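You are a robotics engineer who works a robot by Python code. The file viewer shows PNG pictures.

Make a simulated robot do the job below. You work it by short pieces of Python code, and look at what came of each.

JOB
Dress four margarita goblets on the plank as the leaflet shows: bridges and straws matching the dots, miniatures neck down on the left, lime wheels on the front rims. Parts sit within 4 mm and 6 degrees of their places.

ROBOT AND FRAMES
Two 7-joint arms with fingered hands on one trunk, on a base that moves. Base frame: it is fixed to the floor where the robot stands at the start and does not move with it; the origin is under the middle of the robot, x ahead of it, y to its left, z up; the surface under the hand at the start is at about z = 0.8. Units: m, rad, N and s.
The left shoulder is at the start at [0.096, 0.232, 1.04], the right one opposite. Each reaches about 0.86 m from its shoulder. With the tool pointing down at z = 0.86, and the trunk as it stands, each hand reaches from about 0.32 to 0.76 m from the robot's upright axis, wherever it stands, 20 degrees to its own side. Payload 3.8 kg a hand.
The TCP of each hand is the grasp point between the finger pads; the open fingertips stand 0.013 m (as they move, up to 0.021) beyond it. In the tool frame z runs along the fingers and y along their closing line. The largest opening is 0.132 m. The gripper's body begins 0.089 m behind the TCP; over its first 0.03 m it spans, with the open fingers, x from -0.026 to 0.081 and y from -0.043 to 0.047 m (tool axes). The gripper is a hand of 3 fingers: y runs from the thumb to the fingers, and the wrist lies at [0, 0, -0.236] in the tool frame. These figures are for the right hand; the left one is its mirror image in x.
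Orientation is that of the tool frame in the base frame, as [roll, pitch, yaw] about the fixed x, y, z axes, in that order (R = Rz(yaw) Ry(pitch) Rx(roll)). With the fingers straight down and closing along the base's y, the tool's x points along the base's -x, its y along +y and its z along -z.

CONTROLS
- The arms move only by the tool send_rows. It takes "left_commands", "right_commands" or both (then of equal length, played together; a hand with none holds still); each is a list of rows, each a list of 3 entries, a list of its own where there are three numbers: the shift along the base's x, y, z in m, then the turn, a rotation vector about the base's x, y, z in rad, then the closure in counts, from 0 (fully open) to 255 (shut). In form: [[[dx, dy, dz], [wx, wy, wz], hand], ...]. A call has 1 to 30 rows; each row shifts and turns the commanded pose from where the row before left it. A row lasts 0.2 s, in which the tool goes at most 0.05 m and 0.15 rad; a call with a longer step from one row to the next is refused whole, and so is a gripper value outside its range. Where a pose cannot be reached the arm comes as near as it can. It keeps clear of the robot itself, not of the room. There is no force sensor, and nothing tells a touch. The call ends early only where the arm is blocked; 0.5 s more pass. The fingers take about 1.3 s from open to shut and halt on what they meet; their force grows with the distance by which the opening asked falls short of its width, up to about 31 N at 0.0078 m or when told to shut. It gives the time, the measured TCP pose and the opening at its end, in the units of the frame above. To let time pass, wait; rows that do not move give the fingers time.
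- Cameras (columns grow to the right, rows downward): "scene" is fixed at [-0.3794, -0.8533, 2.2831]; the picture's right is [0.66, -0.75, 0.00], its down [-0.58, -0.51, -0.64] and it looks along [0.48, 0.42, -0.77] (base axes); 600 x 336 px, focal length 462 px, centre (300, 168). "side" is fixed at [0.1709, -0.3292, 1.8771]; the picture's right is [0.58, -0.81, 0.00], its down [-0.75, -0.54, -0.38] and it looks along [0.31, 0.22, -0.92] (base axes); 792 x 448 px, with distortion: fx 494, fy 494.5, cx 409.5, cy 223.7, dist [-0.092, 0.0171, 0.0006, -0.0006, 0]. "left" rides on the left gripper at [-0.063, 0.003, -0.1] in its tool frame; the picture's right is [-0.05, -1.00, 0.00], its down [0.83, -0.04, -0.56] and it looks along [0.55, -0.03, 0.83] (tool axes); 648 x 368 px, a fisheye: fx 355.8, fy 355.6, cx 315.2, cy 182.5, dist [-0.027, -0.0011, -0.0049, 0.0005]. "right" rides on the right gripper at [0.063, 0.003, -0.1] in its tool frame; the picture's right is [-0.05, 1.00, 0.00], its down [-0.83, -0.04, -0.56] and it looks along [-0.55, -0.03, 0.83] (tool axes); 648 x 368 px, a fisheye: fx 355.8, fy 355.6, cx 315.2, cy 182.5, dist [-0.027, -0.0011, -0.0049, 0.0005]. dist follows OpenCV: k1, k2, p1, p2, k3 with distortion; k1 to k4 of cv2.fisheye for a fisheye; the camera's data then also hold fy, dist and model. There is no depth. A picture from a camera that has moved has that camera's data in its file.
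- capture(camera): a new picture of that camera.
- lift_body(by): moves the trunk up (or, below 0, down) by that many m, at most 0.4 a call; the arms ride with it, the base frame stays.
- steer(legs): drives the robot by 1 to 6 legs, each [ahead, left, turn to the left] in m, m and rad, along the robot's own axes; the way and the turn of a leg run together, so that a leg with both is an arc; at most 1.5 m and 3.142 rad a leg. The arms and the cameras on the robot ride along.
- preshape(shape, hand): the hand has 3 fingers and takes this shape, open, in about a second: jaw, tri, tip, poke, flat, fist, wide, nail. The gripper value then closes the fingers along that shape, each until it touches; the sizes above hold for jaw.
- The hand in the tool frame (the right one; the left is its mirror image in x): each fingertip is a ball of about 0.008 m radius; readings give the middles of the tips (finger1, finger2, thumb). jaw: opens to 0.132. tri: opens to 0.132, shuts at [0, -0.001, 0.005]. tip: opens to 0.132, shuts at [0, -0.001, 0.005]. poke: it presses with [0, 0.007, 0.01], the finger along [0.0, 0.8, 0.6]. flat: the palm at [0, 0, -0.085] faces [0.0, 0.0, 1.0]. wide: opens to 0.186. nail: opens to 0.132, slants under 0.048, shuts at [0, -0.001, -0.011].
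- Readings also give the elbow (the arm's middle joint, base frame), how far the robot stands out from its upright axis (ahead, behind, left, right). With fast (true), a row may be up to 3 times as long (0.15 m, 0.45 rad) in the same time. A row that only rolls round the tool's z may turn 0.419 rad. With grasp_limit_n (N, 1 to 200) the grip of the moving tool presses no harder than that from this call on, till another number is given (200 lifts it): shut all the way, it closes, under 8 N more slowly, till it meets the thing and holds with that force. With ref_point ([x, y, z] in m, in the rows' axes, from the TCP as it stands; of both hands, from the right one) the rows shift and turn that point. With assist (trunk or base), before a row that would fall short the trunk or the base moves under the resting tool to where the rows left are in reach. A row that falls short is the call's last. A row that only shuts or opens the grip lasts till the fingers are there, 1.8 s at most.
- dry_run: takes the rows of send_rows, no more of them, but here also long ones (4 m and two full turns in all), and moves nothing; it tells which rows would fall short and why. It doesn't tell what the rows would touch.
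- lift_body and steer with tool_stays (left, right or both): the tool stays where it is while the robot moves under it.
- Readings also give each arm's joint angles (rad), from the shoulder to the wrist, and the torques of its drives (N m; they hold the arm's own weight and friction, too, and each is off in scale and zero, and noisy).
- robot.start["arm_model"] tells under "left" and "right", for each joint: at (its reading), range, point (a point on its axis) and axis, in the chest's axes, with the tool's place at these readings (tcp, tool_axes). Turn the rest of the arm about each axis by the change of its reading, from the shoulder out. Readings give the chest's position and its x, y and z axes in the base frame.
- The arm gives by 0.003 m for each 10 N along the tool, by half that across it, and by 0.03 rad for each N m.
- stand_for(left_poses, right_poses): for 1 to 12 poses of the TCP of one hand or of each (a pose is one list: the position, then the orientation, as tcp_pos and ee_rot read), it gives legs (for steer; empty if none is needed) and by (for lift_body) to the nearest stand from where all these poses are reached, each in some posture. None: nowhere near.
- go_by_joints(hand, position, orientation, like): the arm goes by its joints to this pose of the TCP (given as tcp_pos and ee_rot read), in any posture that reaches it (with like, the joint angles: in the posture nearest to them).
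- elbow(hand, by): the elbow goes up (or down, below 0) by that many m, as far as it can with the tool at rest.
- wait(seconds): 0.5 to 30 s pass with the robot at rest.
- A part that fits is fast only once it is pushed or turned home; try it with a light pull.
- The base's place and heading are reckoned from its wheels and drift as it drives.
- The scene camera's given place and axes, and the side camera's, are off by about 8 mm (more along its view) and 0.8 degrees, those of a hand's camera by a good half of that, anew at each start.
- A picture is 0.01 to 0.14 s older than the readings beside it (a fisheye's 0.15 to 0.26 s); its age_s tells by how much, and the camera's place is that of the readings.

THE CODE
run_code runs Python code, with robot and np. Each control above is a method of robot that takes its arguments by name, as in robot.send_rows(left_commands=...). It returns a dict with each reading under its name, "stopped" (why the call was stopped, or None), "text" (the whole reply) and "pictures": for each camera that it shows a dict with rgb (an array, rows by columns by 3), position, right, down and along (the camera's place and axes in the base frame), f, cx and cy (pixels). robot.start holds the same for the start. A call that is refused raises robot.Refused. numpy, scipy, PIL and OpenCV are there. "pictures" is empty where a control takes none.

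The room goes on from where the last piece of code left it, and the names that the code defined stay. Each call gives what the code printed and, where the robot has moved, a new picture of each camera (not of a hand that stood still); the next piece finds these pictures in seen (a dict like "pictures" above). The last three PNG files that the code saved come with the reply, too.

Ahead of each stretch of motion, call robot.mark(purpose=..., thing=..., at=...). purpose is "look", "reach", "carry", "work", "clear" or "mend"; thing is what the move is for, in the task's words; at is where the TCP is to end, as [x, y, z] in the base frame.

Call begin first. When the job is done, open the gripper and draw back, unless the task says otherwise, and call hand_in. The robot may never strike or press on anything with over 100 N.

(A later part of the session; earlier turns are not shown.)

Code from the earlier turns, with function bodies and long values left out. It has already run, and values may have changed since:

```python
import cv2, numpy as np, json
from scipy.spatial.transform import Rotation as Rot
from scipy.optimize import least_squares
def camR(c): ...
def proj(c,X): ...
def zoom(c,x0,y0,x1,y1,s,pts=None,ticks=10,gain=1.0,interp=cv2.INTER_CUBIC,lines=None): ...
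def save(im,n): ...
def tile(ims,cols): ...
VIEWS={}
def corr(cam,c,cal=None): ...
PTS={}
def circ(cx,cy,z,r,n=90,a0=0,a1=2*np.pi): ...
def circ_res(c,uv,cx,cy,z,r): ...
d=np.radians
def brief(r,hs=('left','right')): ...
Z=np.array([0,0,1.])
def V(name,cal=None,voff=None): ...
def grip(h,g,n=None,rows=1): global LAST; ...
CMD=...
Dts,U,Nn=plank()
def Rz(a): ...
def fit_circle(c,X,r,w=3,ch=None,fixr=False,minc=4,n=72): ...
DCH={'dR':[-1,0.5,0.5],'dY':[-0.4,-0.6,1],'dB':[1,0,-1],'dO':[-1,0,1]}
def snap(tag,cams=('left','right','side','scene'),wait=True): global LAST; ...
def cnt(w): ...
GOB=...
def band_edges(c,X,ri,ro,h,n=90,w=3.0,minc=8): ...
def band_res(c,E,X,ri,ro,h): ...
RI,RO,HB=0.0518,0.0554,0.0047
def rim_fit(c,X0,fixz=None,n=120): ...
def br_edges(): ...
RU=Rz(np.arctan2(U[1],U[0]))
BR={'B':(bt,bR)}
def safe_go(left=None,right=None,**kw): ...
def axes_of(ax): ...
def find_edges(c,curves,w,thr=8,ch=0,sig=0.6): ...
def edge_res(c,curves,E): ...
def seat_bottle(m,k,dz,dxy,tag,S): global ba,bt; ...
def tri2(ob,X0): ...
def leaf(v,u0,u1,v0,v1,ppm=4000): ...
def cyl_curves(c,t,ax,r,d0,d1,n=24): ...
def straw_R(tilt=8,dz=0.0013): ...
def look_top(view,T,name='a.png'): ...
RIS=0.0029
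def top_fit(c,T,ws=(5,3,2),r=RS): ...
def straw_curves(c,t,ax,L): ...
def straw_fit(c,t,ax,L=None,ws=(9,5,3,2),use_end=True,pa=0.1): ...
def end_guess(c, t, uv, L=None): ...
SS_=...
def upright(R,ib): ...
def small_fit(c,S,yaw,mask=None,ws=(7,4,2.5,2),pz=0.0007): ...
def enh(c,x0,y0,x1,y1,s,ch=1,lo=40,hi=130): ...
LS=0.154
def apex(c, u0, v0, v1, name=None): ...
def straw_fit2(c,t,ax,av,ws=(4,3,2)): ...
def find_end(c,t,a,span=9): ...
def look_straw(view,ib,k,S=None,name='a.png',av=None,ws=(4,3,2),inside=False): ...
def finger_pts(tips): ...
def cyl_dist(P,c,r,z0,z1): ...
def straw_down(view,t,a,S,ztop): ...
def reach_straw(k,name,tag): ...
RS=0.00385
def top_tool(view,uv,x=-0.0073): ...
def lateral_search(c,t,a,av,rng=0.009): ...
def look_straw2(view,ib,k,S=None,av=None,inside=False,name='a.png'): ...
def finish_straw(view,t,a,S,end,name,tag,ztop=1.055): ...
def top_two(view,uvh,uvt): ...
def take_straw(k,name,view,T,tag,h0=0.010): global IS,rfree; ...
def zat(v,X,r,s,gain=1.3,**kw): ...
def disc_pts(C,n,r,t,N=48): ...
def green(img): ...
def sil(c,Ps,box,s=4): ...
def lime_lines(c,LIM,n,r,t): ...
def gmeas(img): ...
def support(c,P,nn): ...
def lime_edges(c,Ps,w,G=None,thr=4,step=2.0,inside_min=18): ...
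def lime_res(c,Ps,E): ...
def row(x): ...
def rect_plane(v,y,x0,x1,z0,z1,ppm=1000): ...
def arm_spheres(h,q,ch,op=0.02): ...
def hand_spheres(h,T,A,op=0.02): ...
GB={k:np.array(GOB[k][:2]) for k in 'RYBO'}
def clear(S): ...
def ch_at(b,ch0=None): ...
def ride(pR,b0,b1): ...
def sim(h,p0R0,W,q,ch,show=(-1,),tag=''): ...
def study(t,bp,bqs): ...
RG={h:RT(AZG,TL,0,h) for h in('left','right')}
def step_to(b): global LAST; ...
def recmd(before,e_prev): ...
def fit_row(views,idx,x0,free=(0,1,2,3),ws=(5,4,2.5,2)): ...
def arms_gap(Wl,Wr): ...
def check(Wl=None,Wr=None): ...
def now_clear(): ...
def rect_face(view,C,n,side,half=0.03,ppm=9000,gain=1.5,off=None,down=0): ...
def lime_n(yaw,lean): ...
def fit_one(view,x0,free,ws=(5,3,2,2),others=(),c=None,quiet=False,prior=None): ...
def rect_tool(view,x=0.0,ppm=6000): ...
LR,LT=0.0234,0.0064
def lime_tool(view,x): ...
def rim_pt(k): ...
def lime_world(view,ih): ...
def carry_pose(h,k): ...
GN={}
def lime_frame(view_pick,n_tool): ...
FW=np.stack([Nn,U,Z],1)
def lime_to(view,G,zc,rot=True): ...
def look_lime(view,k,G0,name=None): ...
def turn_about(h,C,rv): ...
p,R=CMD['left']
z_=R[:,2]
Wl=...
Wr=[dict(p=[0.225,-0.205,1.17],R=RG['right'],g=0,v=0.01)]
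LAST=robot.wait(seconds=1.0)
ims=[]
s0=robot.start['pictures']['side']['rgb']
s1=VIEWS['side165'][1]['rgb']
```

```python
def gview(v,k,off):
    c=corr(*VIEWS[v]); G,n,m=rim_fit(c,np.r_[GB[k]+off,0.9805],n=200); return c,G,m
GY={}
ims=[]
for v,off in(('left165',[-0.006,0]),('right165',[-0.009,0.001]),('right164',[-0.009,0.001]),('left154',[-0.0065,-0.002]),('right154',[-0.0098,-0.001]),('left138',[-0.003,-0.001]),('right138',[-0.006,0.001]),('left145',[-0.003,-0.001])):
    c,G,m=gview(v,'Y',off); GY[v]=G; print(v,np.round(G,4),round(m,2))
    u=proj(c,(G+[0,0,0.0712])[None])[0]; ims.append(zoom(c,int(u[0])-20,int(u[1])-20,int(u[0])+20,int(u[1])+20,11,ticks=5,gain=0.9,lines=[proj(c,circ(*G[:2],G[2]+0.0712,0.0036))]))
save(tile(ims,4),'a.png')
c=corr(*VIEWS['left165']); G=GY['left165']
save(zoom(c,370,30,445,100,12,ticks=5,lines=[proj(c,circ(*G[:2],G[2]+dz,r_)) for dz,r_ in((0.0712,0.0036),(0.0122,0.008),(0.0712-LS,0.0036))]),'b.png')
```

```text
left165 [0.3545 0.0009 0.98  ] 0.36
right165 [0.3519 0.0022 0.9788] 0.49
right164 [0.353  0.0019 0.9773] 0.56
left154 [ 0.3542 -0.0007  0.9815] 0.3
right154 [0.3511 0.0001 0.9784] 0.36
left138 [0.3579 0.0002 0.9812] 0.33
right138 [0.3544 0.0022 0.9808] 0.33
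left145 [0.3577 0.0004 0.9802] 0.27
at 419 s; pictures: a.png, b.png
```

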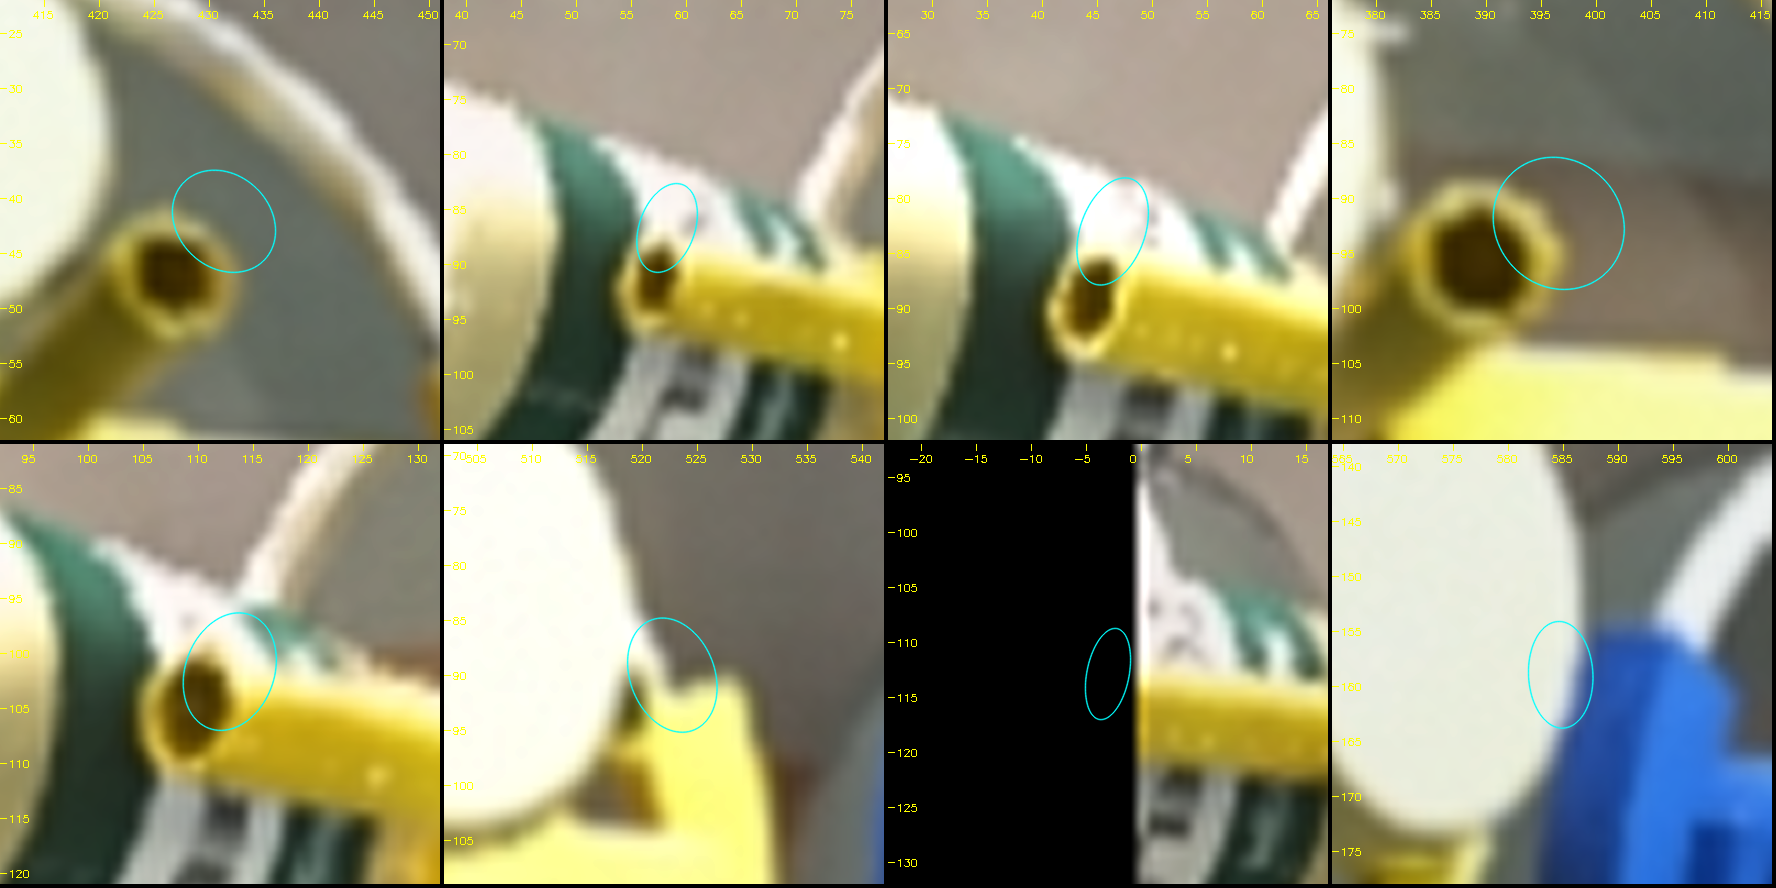

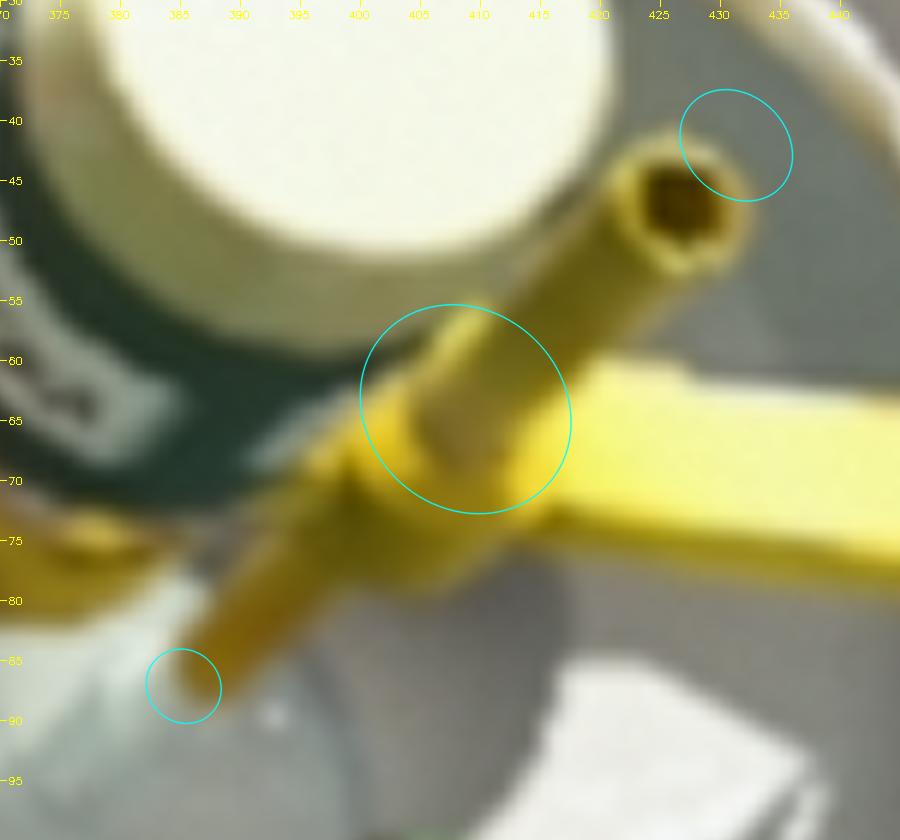

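```python
obs=[('left165',(426.8,47.0)),('right165',(57.3,91.3)),('right164',(44.7,89.3)),('left154',(389.6,95.6)),('right154',(109.5,104.9))]
f=lambda X:np.concatenate([proj(corr(*VIEWS[v]),(GY[v]+X)[None])[0]-uv for v,uv in obs]); s=least_squares(f,[0,0,0.07]); print('top rel. rim centre (Nn,U,z) mm',np.round(1000*FW.T@s.x,1),np.round(s.fun,1))
ims=[]
for v,k,G0 in(('left160','Y',[0.3537,0.0003,0.982]),('left164','Y',[0.353,-0.0012,0.9825]),('left165','Y',GY['left165']),('left139','R',[0.3876,0.1382,0.982]),('right155','B',[0.323,-0.1387,0.9815]),('right139','O',[0.2998,-0.2736,0.982]),('left165','R',[0.3857,0.1373,0.9804]),('right165','B',[0.3243,-0.137,0.9799]),('right165','O',[0.2965,-0.2739,0.98])):
    c=corr(*VIEWS[v]); G,n,m=rim_fit(c,np.array(G0,float),n=200); u=proj(c,(G+[0,0,0.0712-LS])[None])[0]
    im=zoom(c,int(u[0])-22,int(u[1])-28,int(u[0])+22,int(u[1])+14,12,ticks=5,lines=[proj(c,circ(*G[:2],G[2]+0.0712-LS,0.0038))]); cv2.putText(im,v+' '+k+' %.2f mm/px'%(1000*np.linalg.norm(c['position']-G-[0,0,0.0712-LS])/356),(60,490),0,0.6,(255,0,255),2); ims.append(im)
save(tile(ims,3),'a.png'); print(RS,LS)
```

```text
top rel. rim centre (Nn,U,z) mm [-2.6  3.5 69.2] [-0.8 -1.4 -0.6 -0.7 -0.  -1.3  0.4  1.1  0.7  1.7]
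0.00385 0.154
at 419 s; pictures: a.png
```

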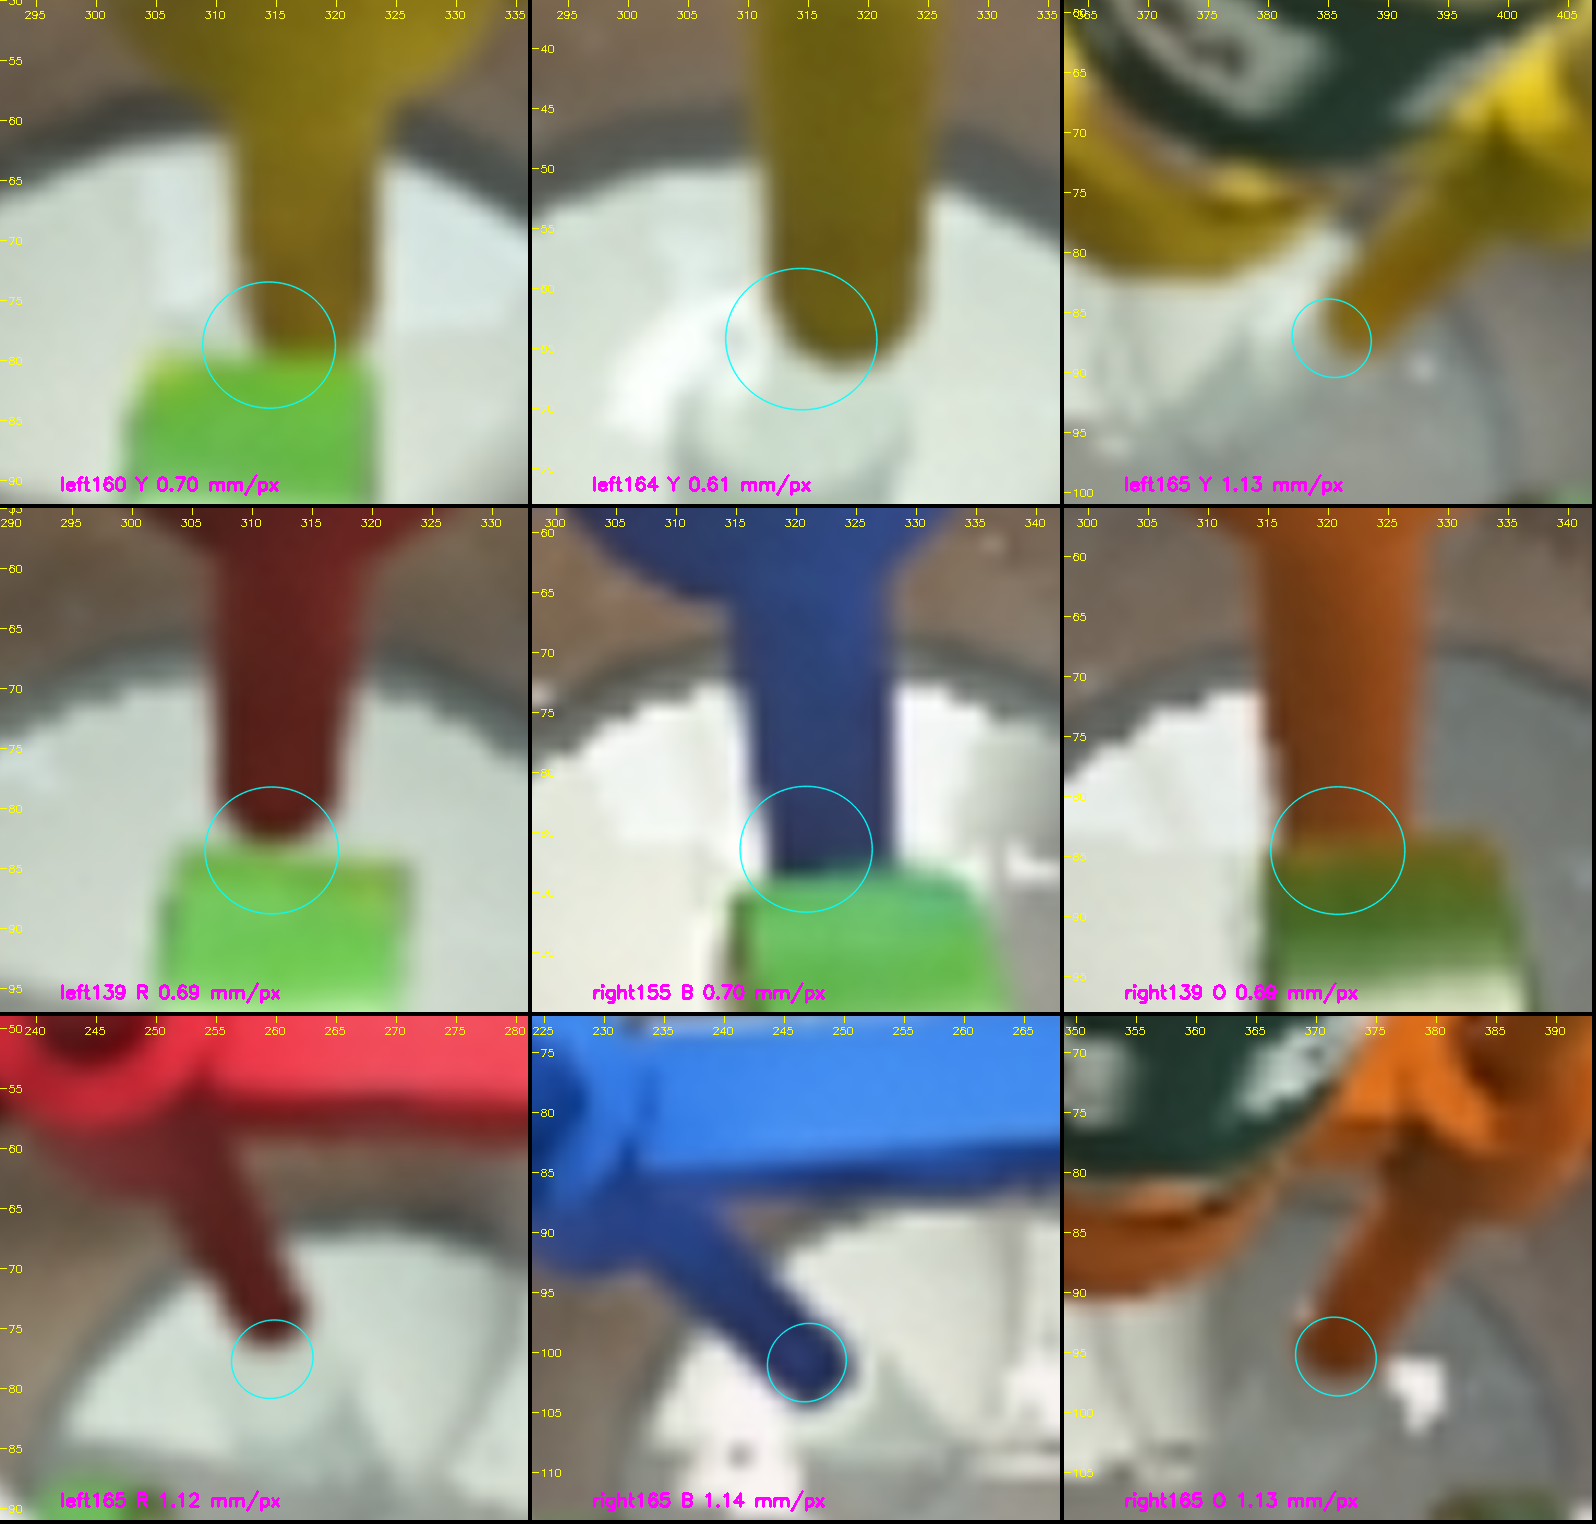

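```python
GR={}; ims=[]; ims2=[]
for v,off in(('left140',[-0.003,0]),('left144',[-0.002,0]),('left145',[-0.002,0]),('right145',[-0.005,0.001]),('left154',[-0.004,-0.002]),('left160',[-0.006,0]),('left165',[-0.005,0]),('left138',[-0.001,-0.001])):
    c,G,m=gview(v,'R',off); GR[v]=G; print(v,np.round(G,4),round(m,2),np.round(FW.T@(c['position']-G),3))
    for L_,dz in((ims,0.0712-LS),(ims2,0.0712)):
        u=proj(c,(G+[0,0,dz])[None])[0]; im=zoom(c,int(u[0])-20,int(u[1])-20,int(u[0])+20,int(u[1])+20,11,ticks=5,gain=1.1,lines=[proj(c,circ(*G[:2],G[2]+dz,RS))]); cv2.putText(im,v,(60,430),0,0.6,(255,0,255),2); L_.append(im)
save(tile(ims,4),'a.png'); save(tile(ims2,4),'b.png')
```

```text
left140 [0.3869 0.1379 0.9822] 0.36 [-0.063  0.001  0.148]
left144 [0.3876 0.138  0.9815] 0.5 [-0.062  0.001  0.127]
left145 [0.3883 0.1366 0.9805] 0.3 [-0.05   0.061  0.27 ]
right145 [0.3856 0.1372 0.9785] 0.48 [-0.007 -0.169  0.269]
left154 [0.387  0.136  0.9781] 0.45 [-0.052 -0.089  0.271]
left160 [0.3857 0.1369 0.9793] 0.28 [-0.065 -0.137  0.16 ]
left165 [0.385  0.1366 0.9866] 0.46 [-0.096 -0.055  0.294]
left138 [0.3892 0.1362 0.9798] 0.37 [-0.065  0.004  0.272]
at 419 s; pictures: a.png, b.png
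```

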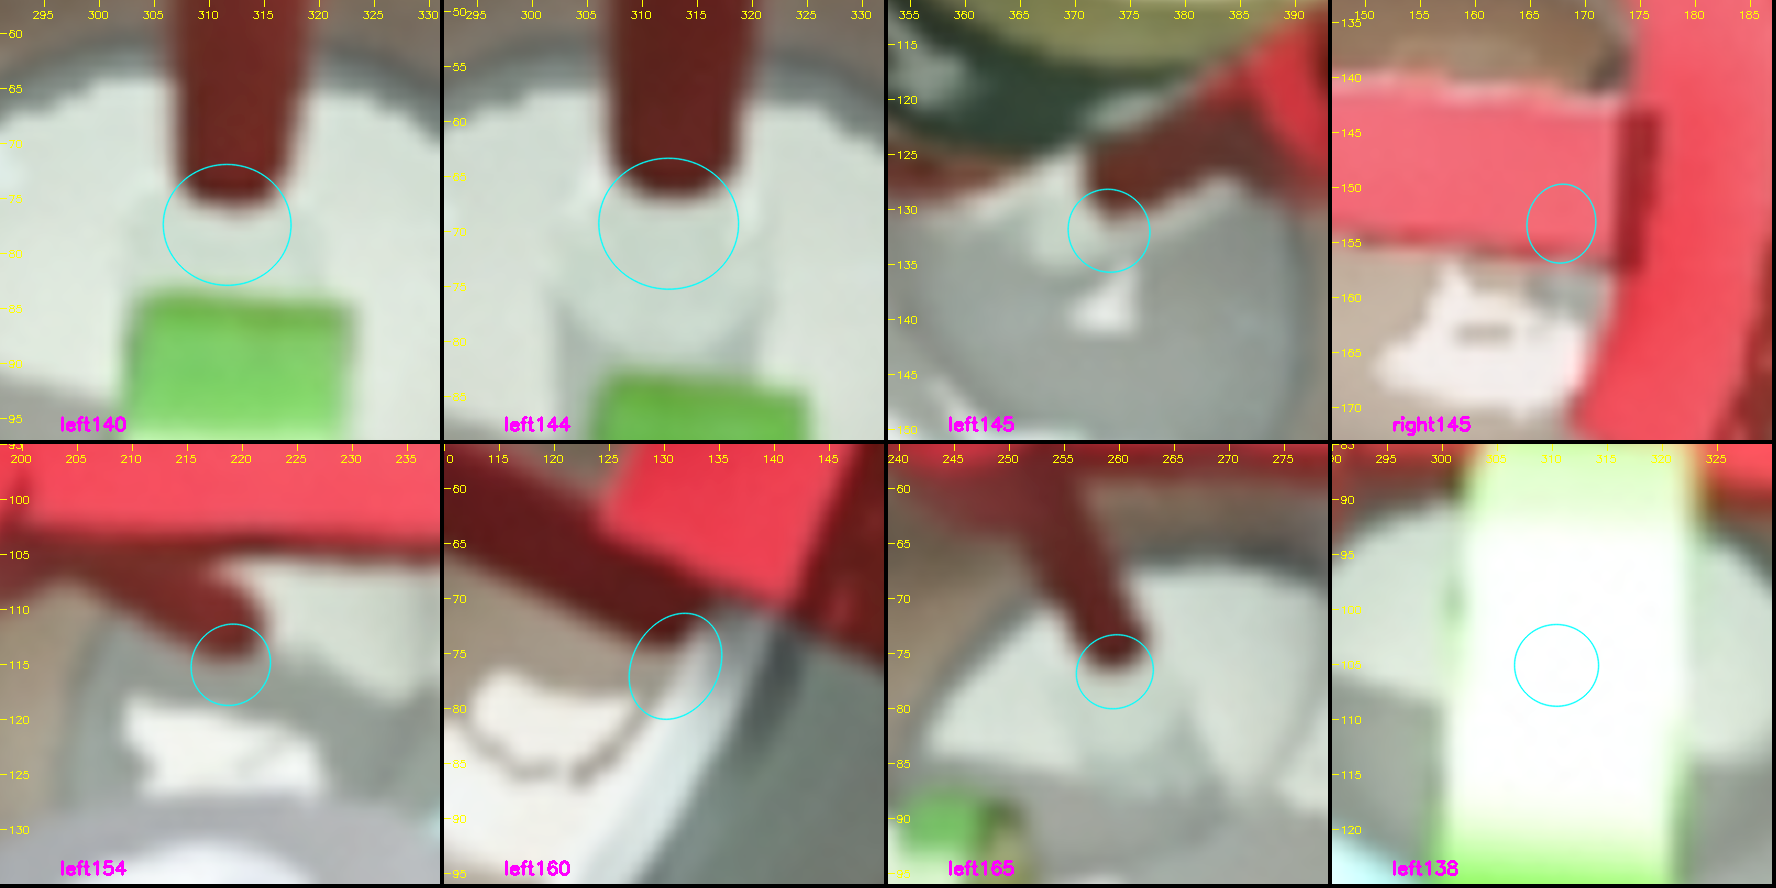

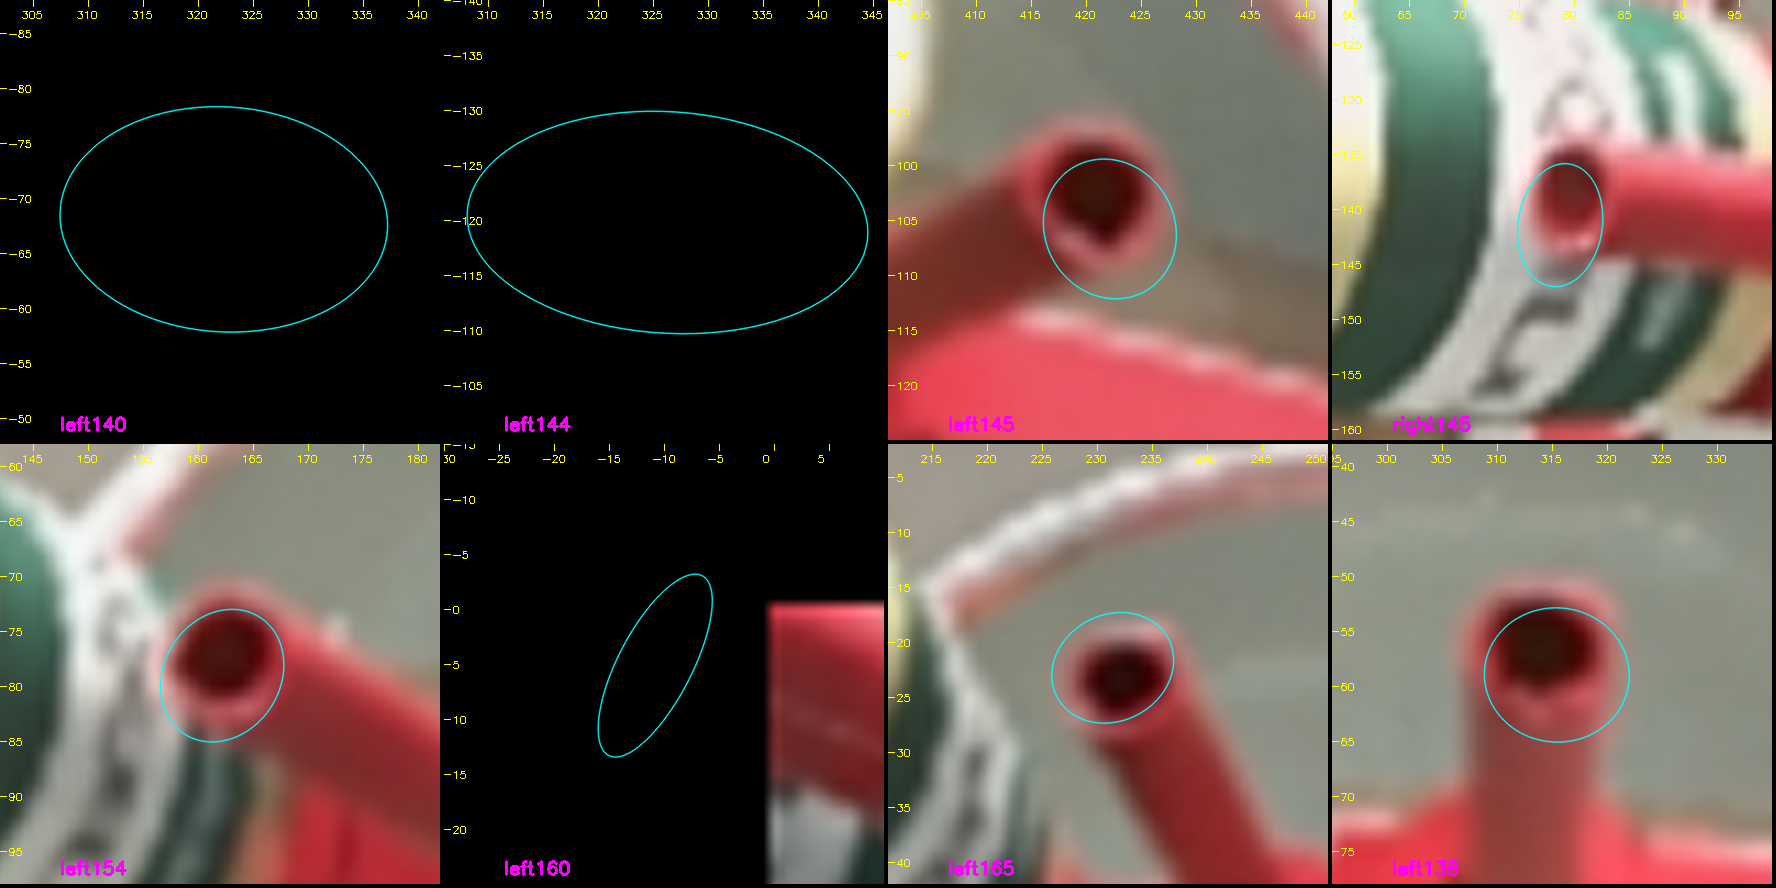

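```python
ims=[]
def ov(v,G,r=45,s=6.5,cz=-0.02):
    c=corr(*VIEWS[v]); u=proj(c,(G+[0,0,cz])[None])[0]
    L=[proj(c,circ(*G[:2],G[2]+dz,r_,n=200)) for dz,r_ in((0,RI),(0,RO),(0.0122,0.0085),(0.0712-LS,RS),(0.8295-0.9808,0.0365))]
    im=zoom(c,int(u[0])-r*1.5,int(u[1])-r,int(u[0])+r*1.5,int(u[1])+r,s,ticks=10,gain=1.1,lines=L); cv2.putText(im,v,(60,im.shape[0]-10),0,0.6,(255,0,255),2); return im
c=corr(*VIEWS['left165']); GR['left165']=rim_fit(c,np.array([0.3857,0.1373,0.9804]))[0]; print(GR['left165'])
save(tile([ov('left165',GR['left165'],r=70,s=4.4),ov('left145',GR['left145'],r=70,s=4.4),ov('left140',GR['left140'],r=90,s=3.4),ov('left154',GR['left154'],r=70,s=4.4)],2),'a.png')
print(BR['R'][0],BR['R'][2],GOB['R'],SS_['R'])
```

```text
[0.3857 0.1373 0.9804]
[0.3901 0.1416 0.9935] [0.3894 0.141  0.9811] [0.3901 0.1377] [0.3912 0.1402 0.993 ]
at 419 s; pictures: a.png
```

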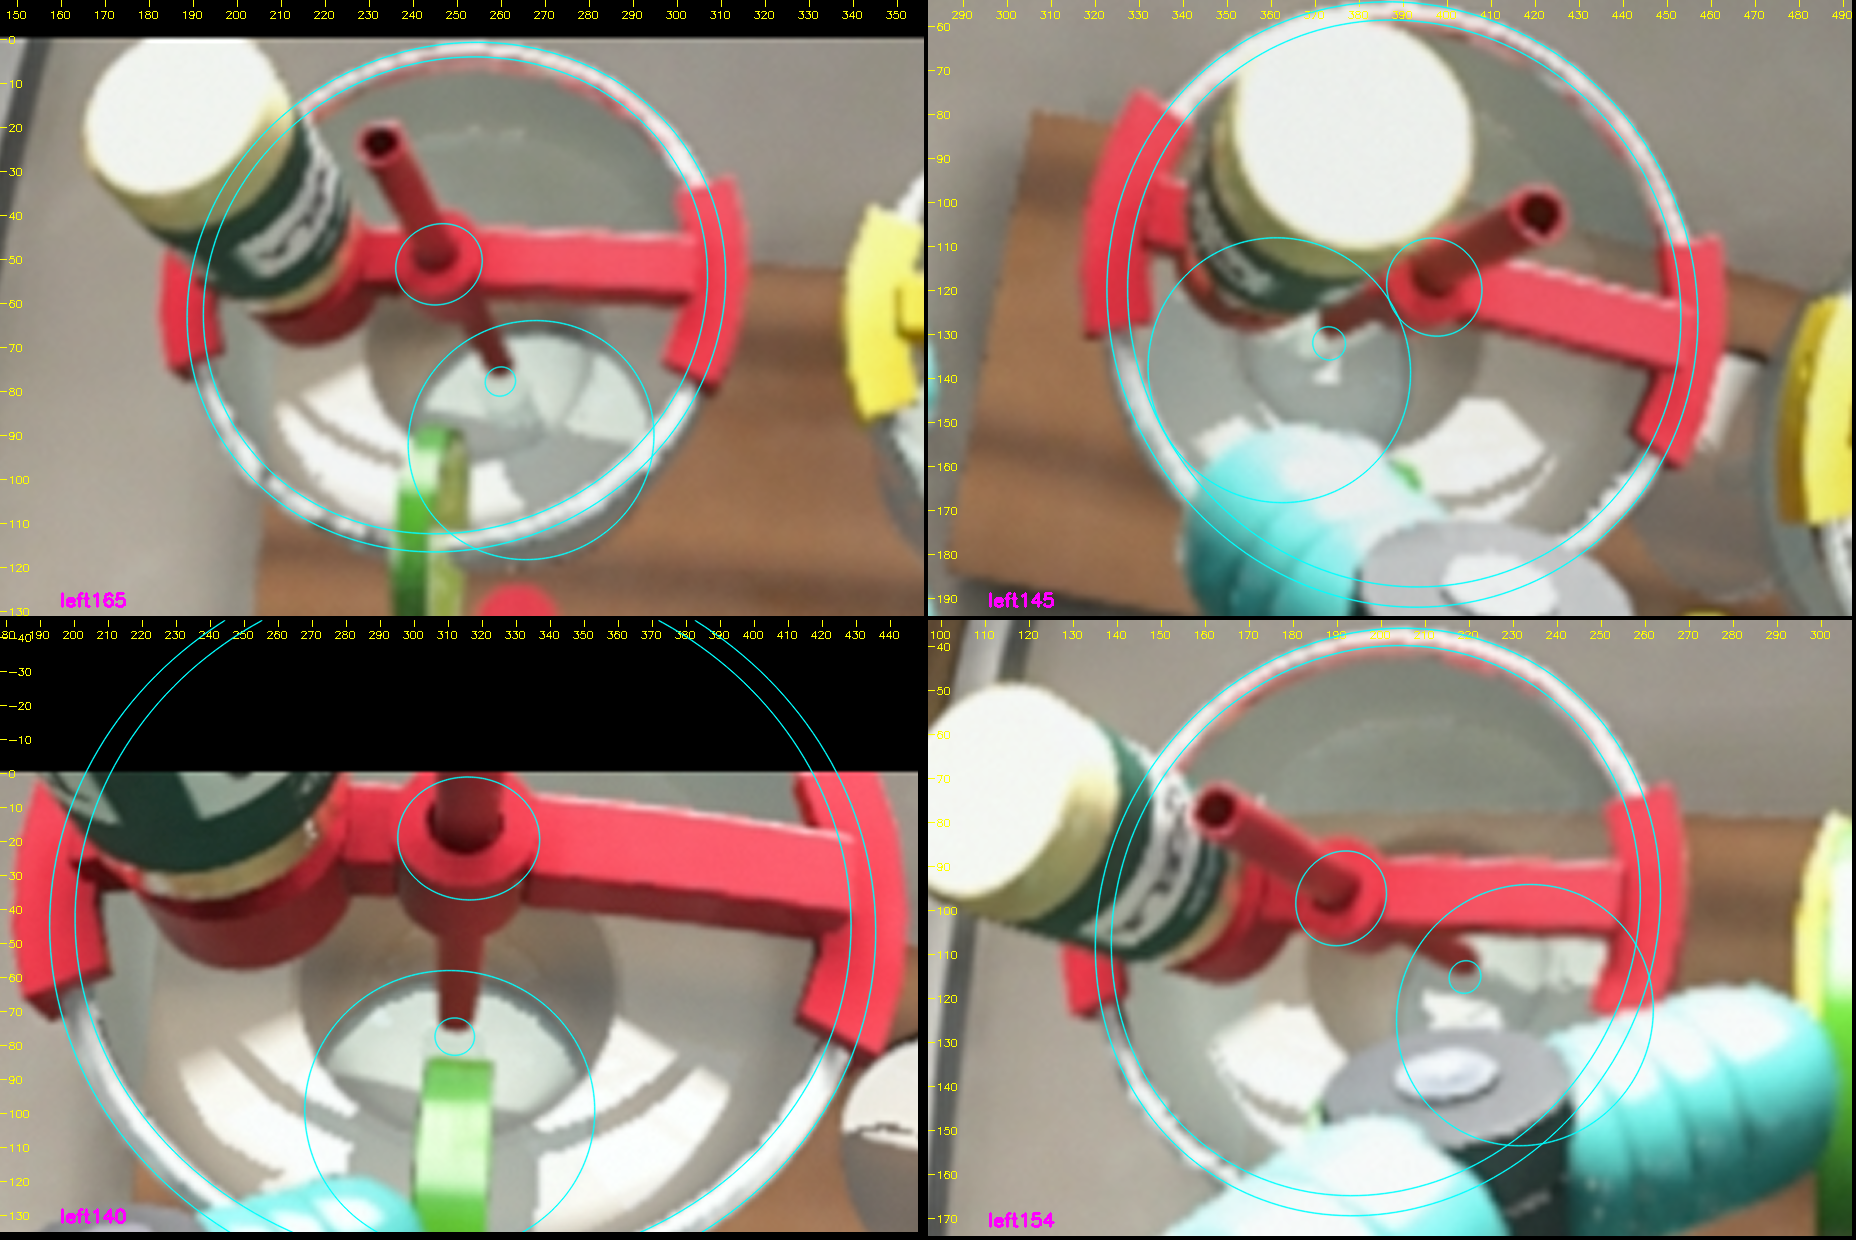

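```python
KS='RYBO'; ZP=0.8295
D0=np.array([PTS['d'+k] for k in KS]); Dm=D0.mean(0); print(np.round(1000*(D0-Dm)@FW,1))
DOT={k:np.r_[(Dm+U*0.14*(1.5-i))[:2],ZP] for i,k in enumerate(KS)}; RECn={k:DOT[k]+0.0547*Nn-0.0004*U for k in KS}
BV=['left138','right138','left145','right145','left154','right154','left165','right165','left160','right160','right155','right159','left164','left140','left144','right144','right140']
def shifted(c,dx): c=dict(c); c['position']=c['position']+dx; return c
def inimg(c,X,m=3):
    u=proj(c,X); return (u[...,0]>m)&(u[...,0]<648-m)&(u[...,1]>m)&(u[...,1]<368-m)
init={}; FE={}
for v in BV:
    n_=int(v[-3:]); h=v[:-3]; base={'left':[-0.002,-0.001,0],'right':[-0.006,0,0]}[h]; base=np.array(base)+(0 if n_<150 else np.array([-0.004,-0.0005,0]))
    c=corr(*VIEWS[v]); rims={}; offs=[]
    for k in KS:
        G0=np.r_[GB[k],0.9808]+base
        if inimg(c,circ(*G0,RO)).mean()<0.45: continue
        try: G,n,m=rim_fit(c,G0,n=160)
        except Exception: continue
        if n<70 or m>0.55 or abs(G[2]-0.9808)>0.004: continue
        E=band_edges(c,G,RI,RO,HB,n=160,w=2.5); r_=band_res(c,E,G,RI,RO,HB); rims[k]=E[np.abs(r_)<1.2]; offs.append(G-np.r_[GB[k],0.9808])
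    if not offs: continue
    o=np.mean(offs,0); dots_={}
    for k in KS:
        X=DOT[k]+o
        if not inimg(c,X[None],12)[0]: continue
        try: x,m,md,uv=fit_circle(c,X,0.0122,w=4.5,ch=DCH['d'+k],fixr=True,minc=6,n=36)
        except Exception: continue
        good=np.abs(circ_res(c,uv,x[0],x[1],X[2],0.0122))<0.8
        if good.sum()>=28: dots_[k]=proj(c,np.array([[x[0],x[1],X[2]]]))[0]
    init[v]=-o; FE[v]=(rims,dots_); print(v,np.round(1000*o,1),{k:len(e) for k,e in rims.items()},list(dots_))
BV=list(FE)
def camv(v,x,i):
    c=corr(*VIEWS[v]); j=0 if v[0]=='l' else 3; R=Rot.from_rotvec(x[15+6*i+3:15+6*i+6]).as_matrix()@camR(c)@Rot.from_rotvec(x[9+j:12+j]).as_matrix()
    o=dict(c); o['position']=c['position']+x[15+6*i:15+6*i+3]; o['right'],o['down'],o['along']=R.T; return o
def Gof(x,k): i=KS.index(k); return np.r_[(RECn[k]+x[2*i]*Nn+x[2*i+1]*U)[:2],0.9808+x[8]]
def fb(x):
    out=[x[9:15]/d(0.2),[x[8]/0.001]]
    for i,v in enumerate(BV):
        c=camv(v,x,i); rims,dots_=FE[v]; y=x[15+6*i:21+6*i]; out+=[y[3:]/d(0.15),[y[2]/0.001],(y[:2]-init[v][:2])/0.004]
        for k,E in rims.items(): out.append(band_res(c,E,Gof(x,k),RI,RO,HB)/0.5*np.sqrt(8/len(E)))
        for k,uv in dots_.items(): out.append((proj(c,DOT[k][None])[0]-uv)/0.3)
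    return np.concatenate(out)
x0=np.zeros(15+6*len(BV))
for i,v in enumerate(BV): x0[15+6*i:17+6*i]=init[v][:2]
sB=least_squares(fb,x0,x_scale=0.001,max_nfev=8); xB=sB.x; cov=np.linalg.inv(sB.jac.T@sB.jac)
for i,k in enumerate(KS): print(k,'goblet - recess (Nn,U) mm',np.round(1000*xB[2*i:2*i+2],2),'+-',np.round(1000*np.sqrt(np.diag(cov)[2*i:2*i+2]),2))
print('dz',xB[8],'mount deg',np.round(np.degrees(xB[9:15]),2),'cost',sB.cost)
CB={v:camv(v,xB,i) for i,v in enumerate(BV)}; GF={k:Gof(xB,k) for k in KS}
```

```text
[[  -0.1  209.8    0.1]
 [   0.1   69.9    0. ]
 [   0.1  -70.    -0.1]
 [  -0.1 -209.8   -0. ]]
left138 [-2.  -3.  -0.1] {'Y': 165, 'B': 169, 'O': 68} ['Y', 'B']
right138 [-5.6  0.7 -0.7] {'Y': 127, 'B': 159, 'O': 134} ['Y', 'B']
left145 [-2.2 -0.8 -0.2] {'R': 121, 'Y': 186, 'B': 184} ['Y', 'B']
right145 [-5.9 -0.7 -1.4] {'R': 185, 'Y': 164, 'O': 134} ['R']
left154 [-5.2 -2.2 -0.2] {'R': 99, 'Y': 135, 'B': 160, 'O': 140} ['B']
right154 [-9.2 -1.5 -2.4] {'Y': 197, 'B': 101, 'O': 133} ['R', 'Y']
left165 [-5.4 -0.6 -0.5] {'R': 136, 'Y': 157, 'B': 136, 'O': 151} ['R', 'Y', 'B']
right165 [-9.2 -0.3 -1.3] {'Y': 180, 'B': 165, 'O': 152} ['Y', 'B', 'O']
left160 [-6.5 -1.3  0.5] {'Y': 75, 'B': 68} ['R', 'B']
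right160 [-9.3 -1.3 -1. ] {'Y': 134, 'B': 156, 'O': 113} ['Y']
right155 [-10.7  -2.   -0.1] {'Y': 155, 'B': 77, 'O': 65} ['Y']
right159 [-8.8 -1.2  0.4] {'B': 77} ['Y']
left140 [-3.8 -0.5 -1.8] {'R': 64, 'Y': 125} ['Y', 'B', 'O']
right144 [-6.5 -1.1  0.3] {'O': 78} ['B']
right140 [-7.  -1.4  0. ] {'O': 81} ['B']
R goblet - recess (Nn,U) mm [ 1.41 -0.16] +- [0.28 0.2 ]
Y goblet - recess (Nn,U) mm [-1.85  0.28] +- [0.23 0.17]
B goblet - recess (Nn,U) mm [ 0.3  -0.16] +- [0.24 0.18]
O goblet - recess (Nn,U) mm [0.98 0.26] +- [0.31 0.19]
dz -0.00014480891139457156 mount deg [-0.05 -0.08 -0.12  0.04 -0.09 -0.2 ] cost 167.6193947108798
at 419 s; pictures: none, as the robot has not moved
```

```python
def mv_fit(curves_of,x0,views,ws,prior,thr=8,cams=None,fs=0.35):
    x=np.array(x0,float); cams=cams or CB
    for w in ws:
        Es={v:find_edges(cams[v],curves_of(cams[v],x),w,thr=thr) for v in views}
        s=least_squares(lambda y:np.concatenate([edge_res(cams[v],curves_of(cams[v],y),Es[v]) for v in views]+[(y-x0)/prior]),x,loss='cauchy',f_scale=fs,x_scale=0.001); x=s.x
    return x,sum(len(e) for e in Es.values()),np.median(np.abs(s.fun))
BL=br_edges()[2:]
def brc(k):
    def f_(c,x):
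        t=RECn[k]+x[0]*Nn+x[1]*U; t[2]=GF[k][2]+0.0122; R=Rz(x[2])@RU
        return [(l@R.T+t,None) for l in BL]+[(circ(*t,0.0088,n=25),None)]
    return f_
def stc(k):
    def f_(c,x):
        t=RECn[k]+x[0]*Nn+x[1]*U; t[2]=GF[k][2]+x[4]; b=RECn[k]+x[2]*Nn+x[3]*U; b[2]=t[2]-LS; a=(t-b)/np.linalg.norm(t-b)
        e1,e2,_=axes_of(a); v=c['position']-t; a0=np.arctan2(v@e2,v@e1); th=a0+np.linspace(-1.2,1.2,9); th2=np.linspace(0,2*np.pi,17)
        ring=lambda p,r,th:p+r*(np.outer(np.cos(th),e1)+np.outer(np.sin(th),e2))
        return cyl_curves(c,t,a,RS,0.003,0.045,12)+cyl_curves(c,t,a,RS,0.115,0.153,12)+[(ring(b,RS,th),None),(ring(t,RIS,th2),None)]
    return f_
def boc(k):
    def f_(c,x):
        t=RECn[k]+x[0]*Nn+(0.0289+x[1])*U; t[2]=GF[k][2]+0.0882; a=Z+x[2]*Nn+x[3]*U; a/=np.linalg.norm(a)
        return cyl_curves(c,t,a,0.0159,0.004,0.05,20)
    return f_
RES={}
for k in KS:
    g=FW.T@(GF[k]-RECn[k]); vs=[v for v in BV if np.linalg.norm((CB[v]['position']-GF[k])[:2])<0.2 and inimg(CB[v],(GF[k]+[0,0,0.012])[None],10)[0]]
    b0={'R':0.0018,'Y':0,'B':0,'O':0}[k]
    xb,n,m=mv_fit(brc(k),np.array([g[0]+b0,g[1],0]),vs,(3,2,1.5),np.array([0.01,0.01,0.1]))
    s0={'R':[0.0017,0,0.0045,0],'Y':[-0.0026,0.0035,0.0019,-0.0023],'B':[0,0,0,-0.001],'O':[0,0,0.001,0]}[k]
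    xs,n2,m2=mv_fit(stc(k),np.r_[np.array(s0)+np.r_[g[:2],g[:2]],0.0705],vs,(2.5,2,1.5),np.array([0.01]*5))
    xo,n3,m3=mv_fit(boc(k),np.array([xb[0],xb[1],0,0]),vs,(4,2.5,1.5),np.array([0.01,0.01,0.1,0.1]))
    RES[k]=(g,xb,xs,xo)
    print(k,len(vs),'goblet',np.round(1000*g[:2],1),'| bridge',np.round(1000*xb[:2],1),'yaw %.1f'%np.degrees(xb[2]),'%.2f'%m,'| straw top',np.round(1000*xs[:2],1),'foot',np.round(1000*xs[2:4],1),'z %.1f'%(1000*xs[4]),'%.2f'%m2,'| bottle top',np.round(1000*xo[:2],1),'tilt',np.round(np.degrees(xo[2:]),1),'%.2f'%m3)
ims=[]
for v,k in(('left165','R'),('left165','Y'),('right165','B'),('right165','O')):
    c=CB[v]; u=proj(c,(GF[k]+[0,0,0.01])[None])[0]; L=[proj(c,q[0]) for q in brc(k)(c,RES[k][1])+stc(k)(c,RES[k][2])+boc(k)(c,RES[k][3])]
    ims.append(zoom(c,int(u[0])-85,int(u[1])-60,int(u[0])+85,int(u[1])+70,5.5,ticks=0,lines=L))
save(tile(ims,2),'a.png')
```

```text
R 7 goblet [ 1.4 -0.2] | bridge [3.9 1.4] yaw -1.5 0.45 | straw top [3.3 0.1] foot [6.1 1.1] z 70.5 0.34 | bottle top [3.7 1.6] tilt [0.4 1.4] 0.33
Y 9 goblet [-1.9  0.3] | bridge [-2.   1.3] yaw -0.0 0.44 | straw top [-3.8  3.8] foot [ 0.8 -1.9] z 70.5 0.41 | bottle top [-2.7 -1.7] tilt [-0.2 -2.8] 0.35
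B 10 goblet [ 0.3 -0.2] | bridge [0.6 1.3] yaw -0.3 0.49 | straw top [0.4 1.5] foot [-0.7 -1.5] z 70.0 0.33 | bottle top [1.8 0.1] tilt [ 1.2 -0.9] 0.40
O 7 goblet [1.  0.3] | bridge [ 2.8 -0.2] yaw -0.3 0.45 | straw top [ 1.9 -0.2] foot [2.1 0.2] z 69.3 0.43 | bottle top [3.5 1.6] tilt [0.7 1.1] 0.36
at 419 s; pictures: a.png
```

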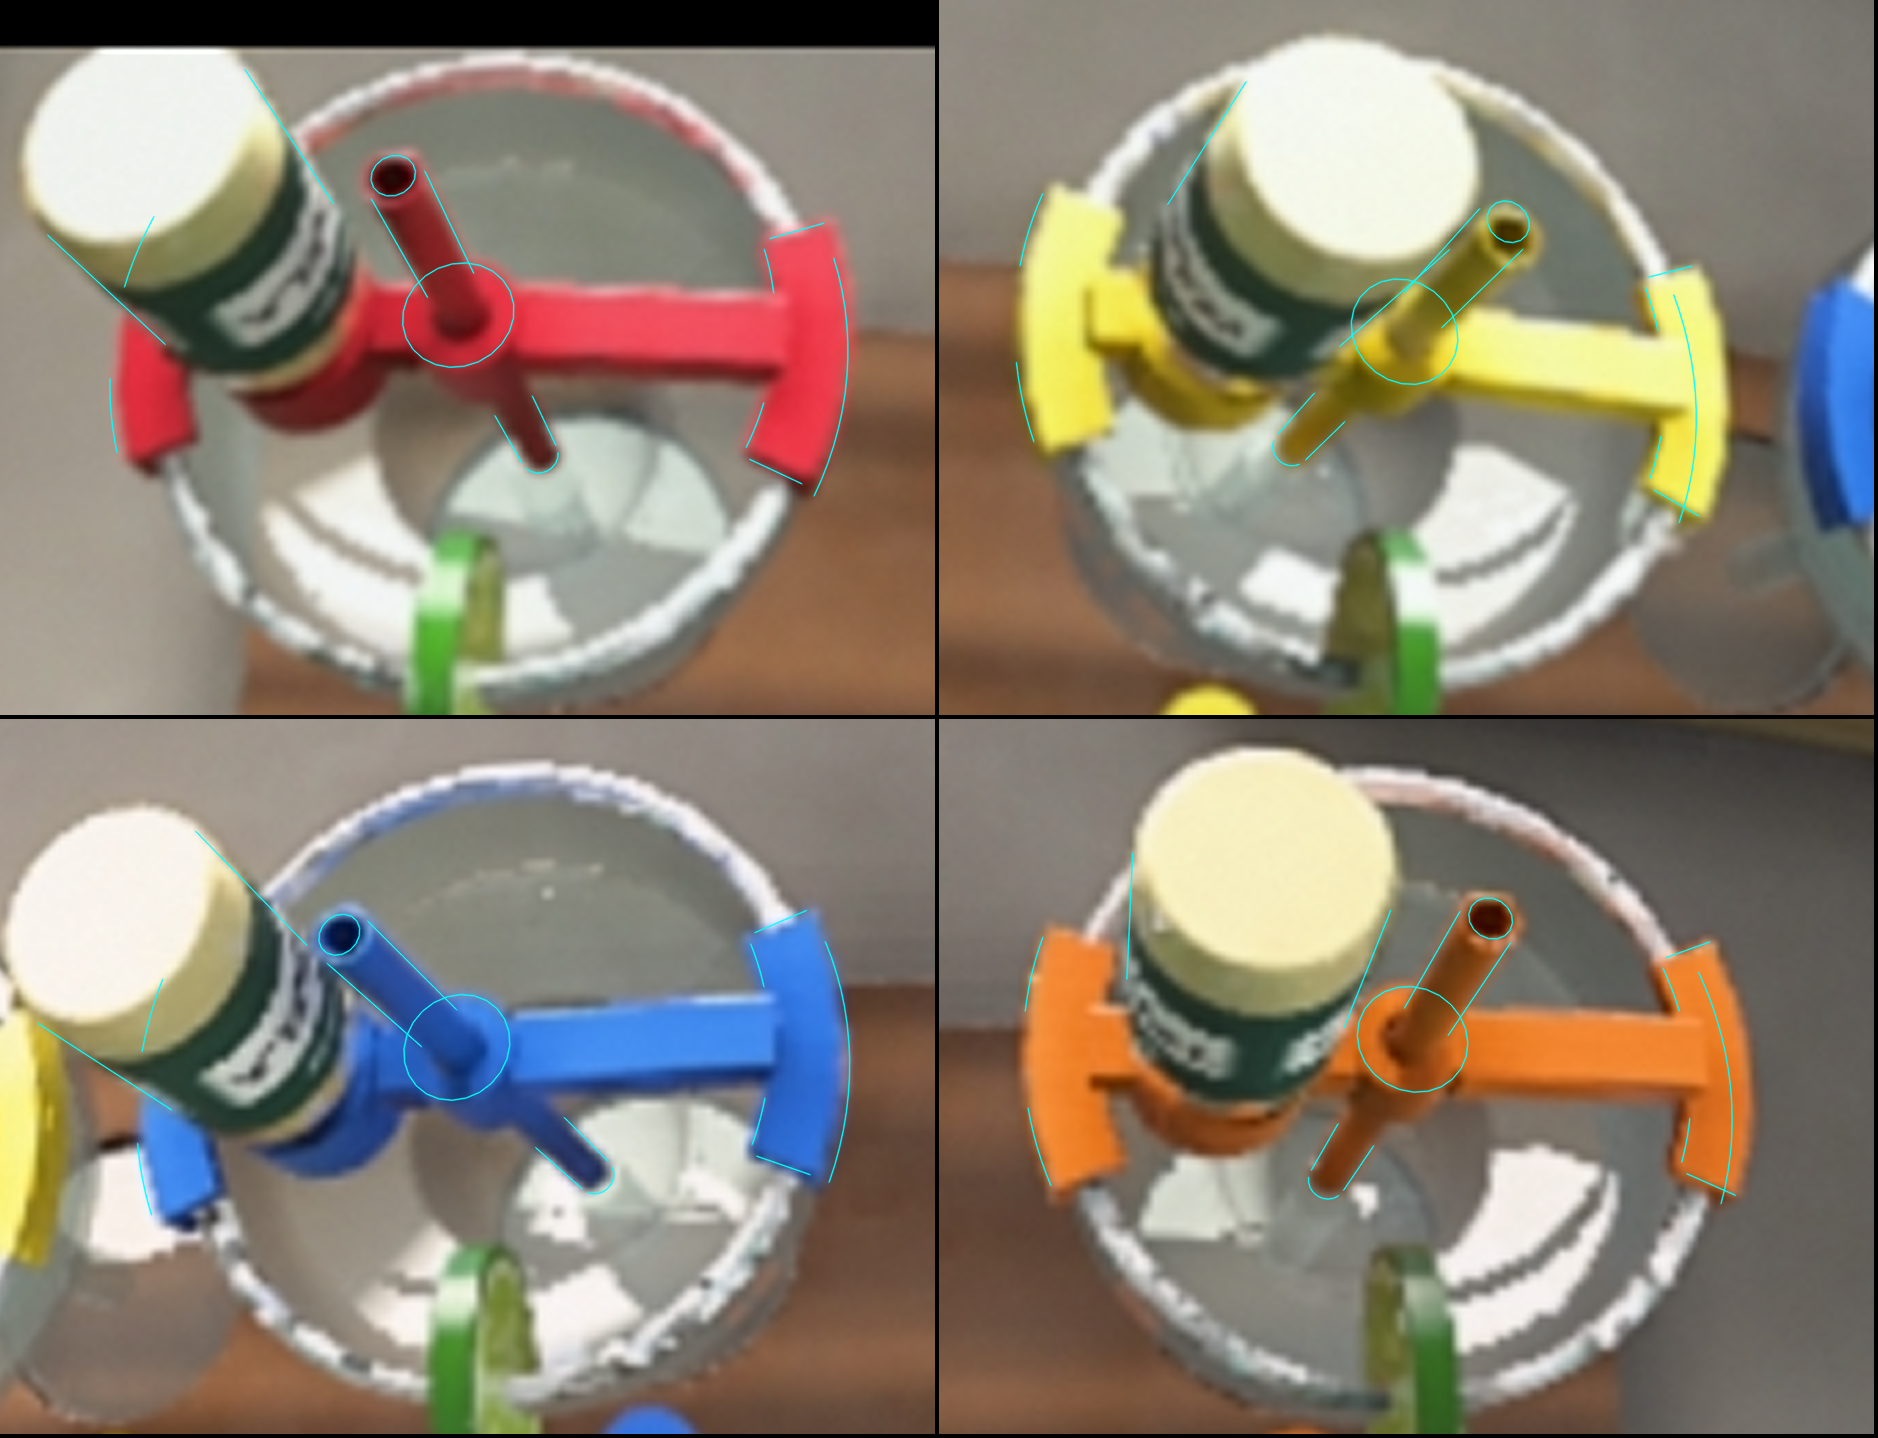

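```python
def btc(k):
    def f_(c,x):
        t=RECn[k]+x[0]*Nn+(0.0289+x[1])*U; t[2]=GF[k][2]+x[2]
        v=c['position']-t; a0=np.arctan2(v[1],v[0])
        return [(circ(*t,x[3],n=40),None)]+cyl_curves(c,t,Z,0.0159,0.004,0.010,6)
    return f_
ims=[]
for k in KS:
    g,xb,xs,xo=RES[k]; vs=[v for v in BV if np.linalg.norm((CB[v]['position']-GF[k])[:2])<0.2 and inimg(CB[v],(GF[k]+[0,0,0.088]+0.0289*U)[None],12)[0]]
    x,n,m=mv_fit(btc(k),np.array([xo[0],xo[1],0.0882,0.0142]),vs,(3,2,1.5),np.array([0.01,0.01,0.003,0.003]),thr=5)
    print(k,vs,np.round(1000*x,1),n,'%.2f'%m)
    for v in vs[:4]:
        c=CB[v]; u=proj(c,(GF[k]+[0,0,0.088]+0.0289*U)[None])[0]; im=zoom(c,int(u[0])-40,int(u[1])-38,int(u[0])+40,int(u[1])+42,5.5,ticks=0,gain=0.45,lines=[proj(c,q[0]) for q in btc(k)(c,x)]); cv2.putText(im,k+' '+v,(10,430),0,0.6,(255,0,255),2); ims.append(im)
save(tile(ims,4),'a.png')
```

```text
R ['left138', 'left145', 'right145', 'left154', 'left165'] [ 4.   1.1 86.5 14.8] 191 0.24
Y ['left138', 'right145', 'left154', 'right154', 'left165'] [-2.4 -1.1 86.2 14.9] 212 0.33
B ['right138', 'right145', 'left154', 'right154', 'right165', 'right160'] [ 2.1 -0.1 86.1 14.6] 231 0.40
O ['right138', 'right154', 'right165', 'right160'] [ 3.7  1.2 85.8 14.7] 168 0.26
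at 419 s; pictures: a.png
```

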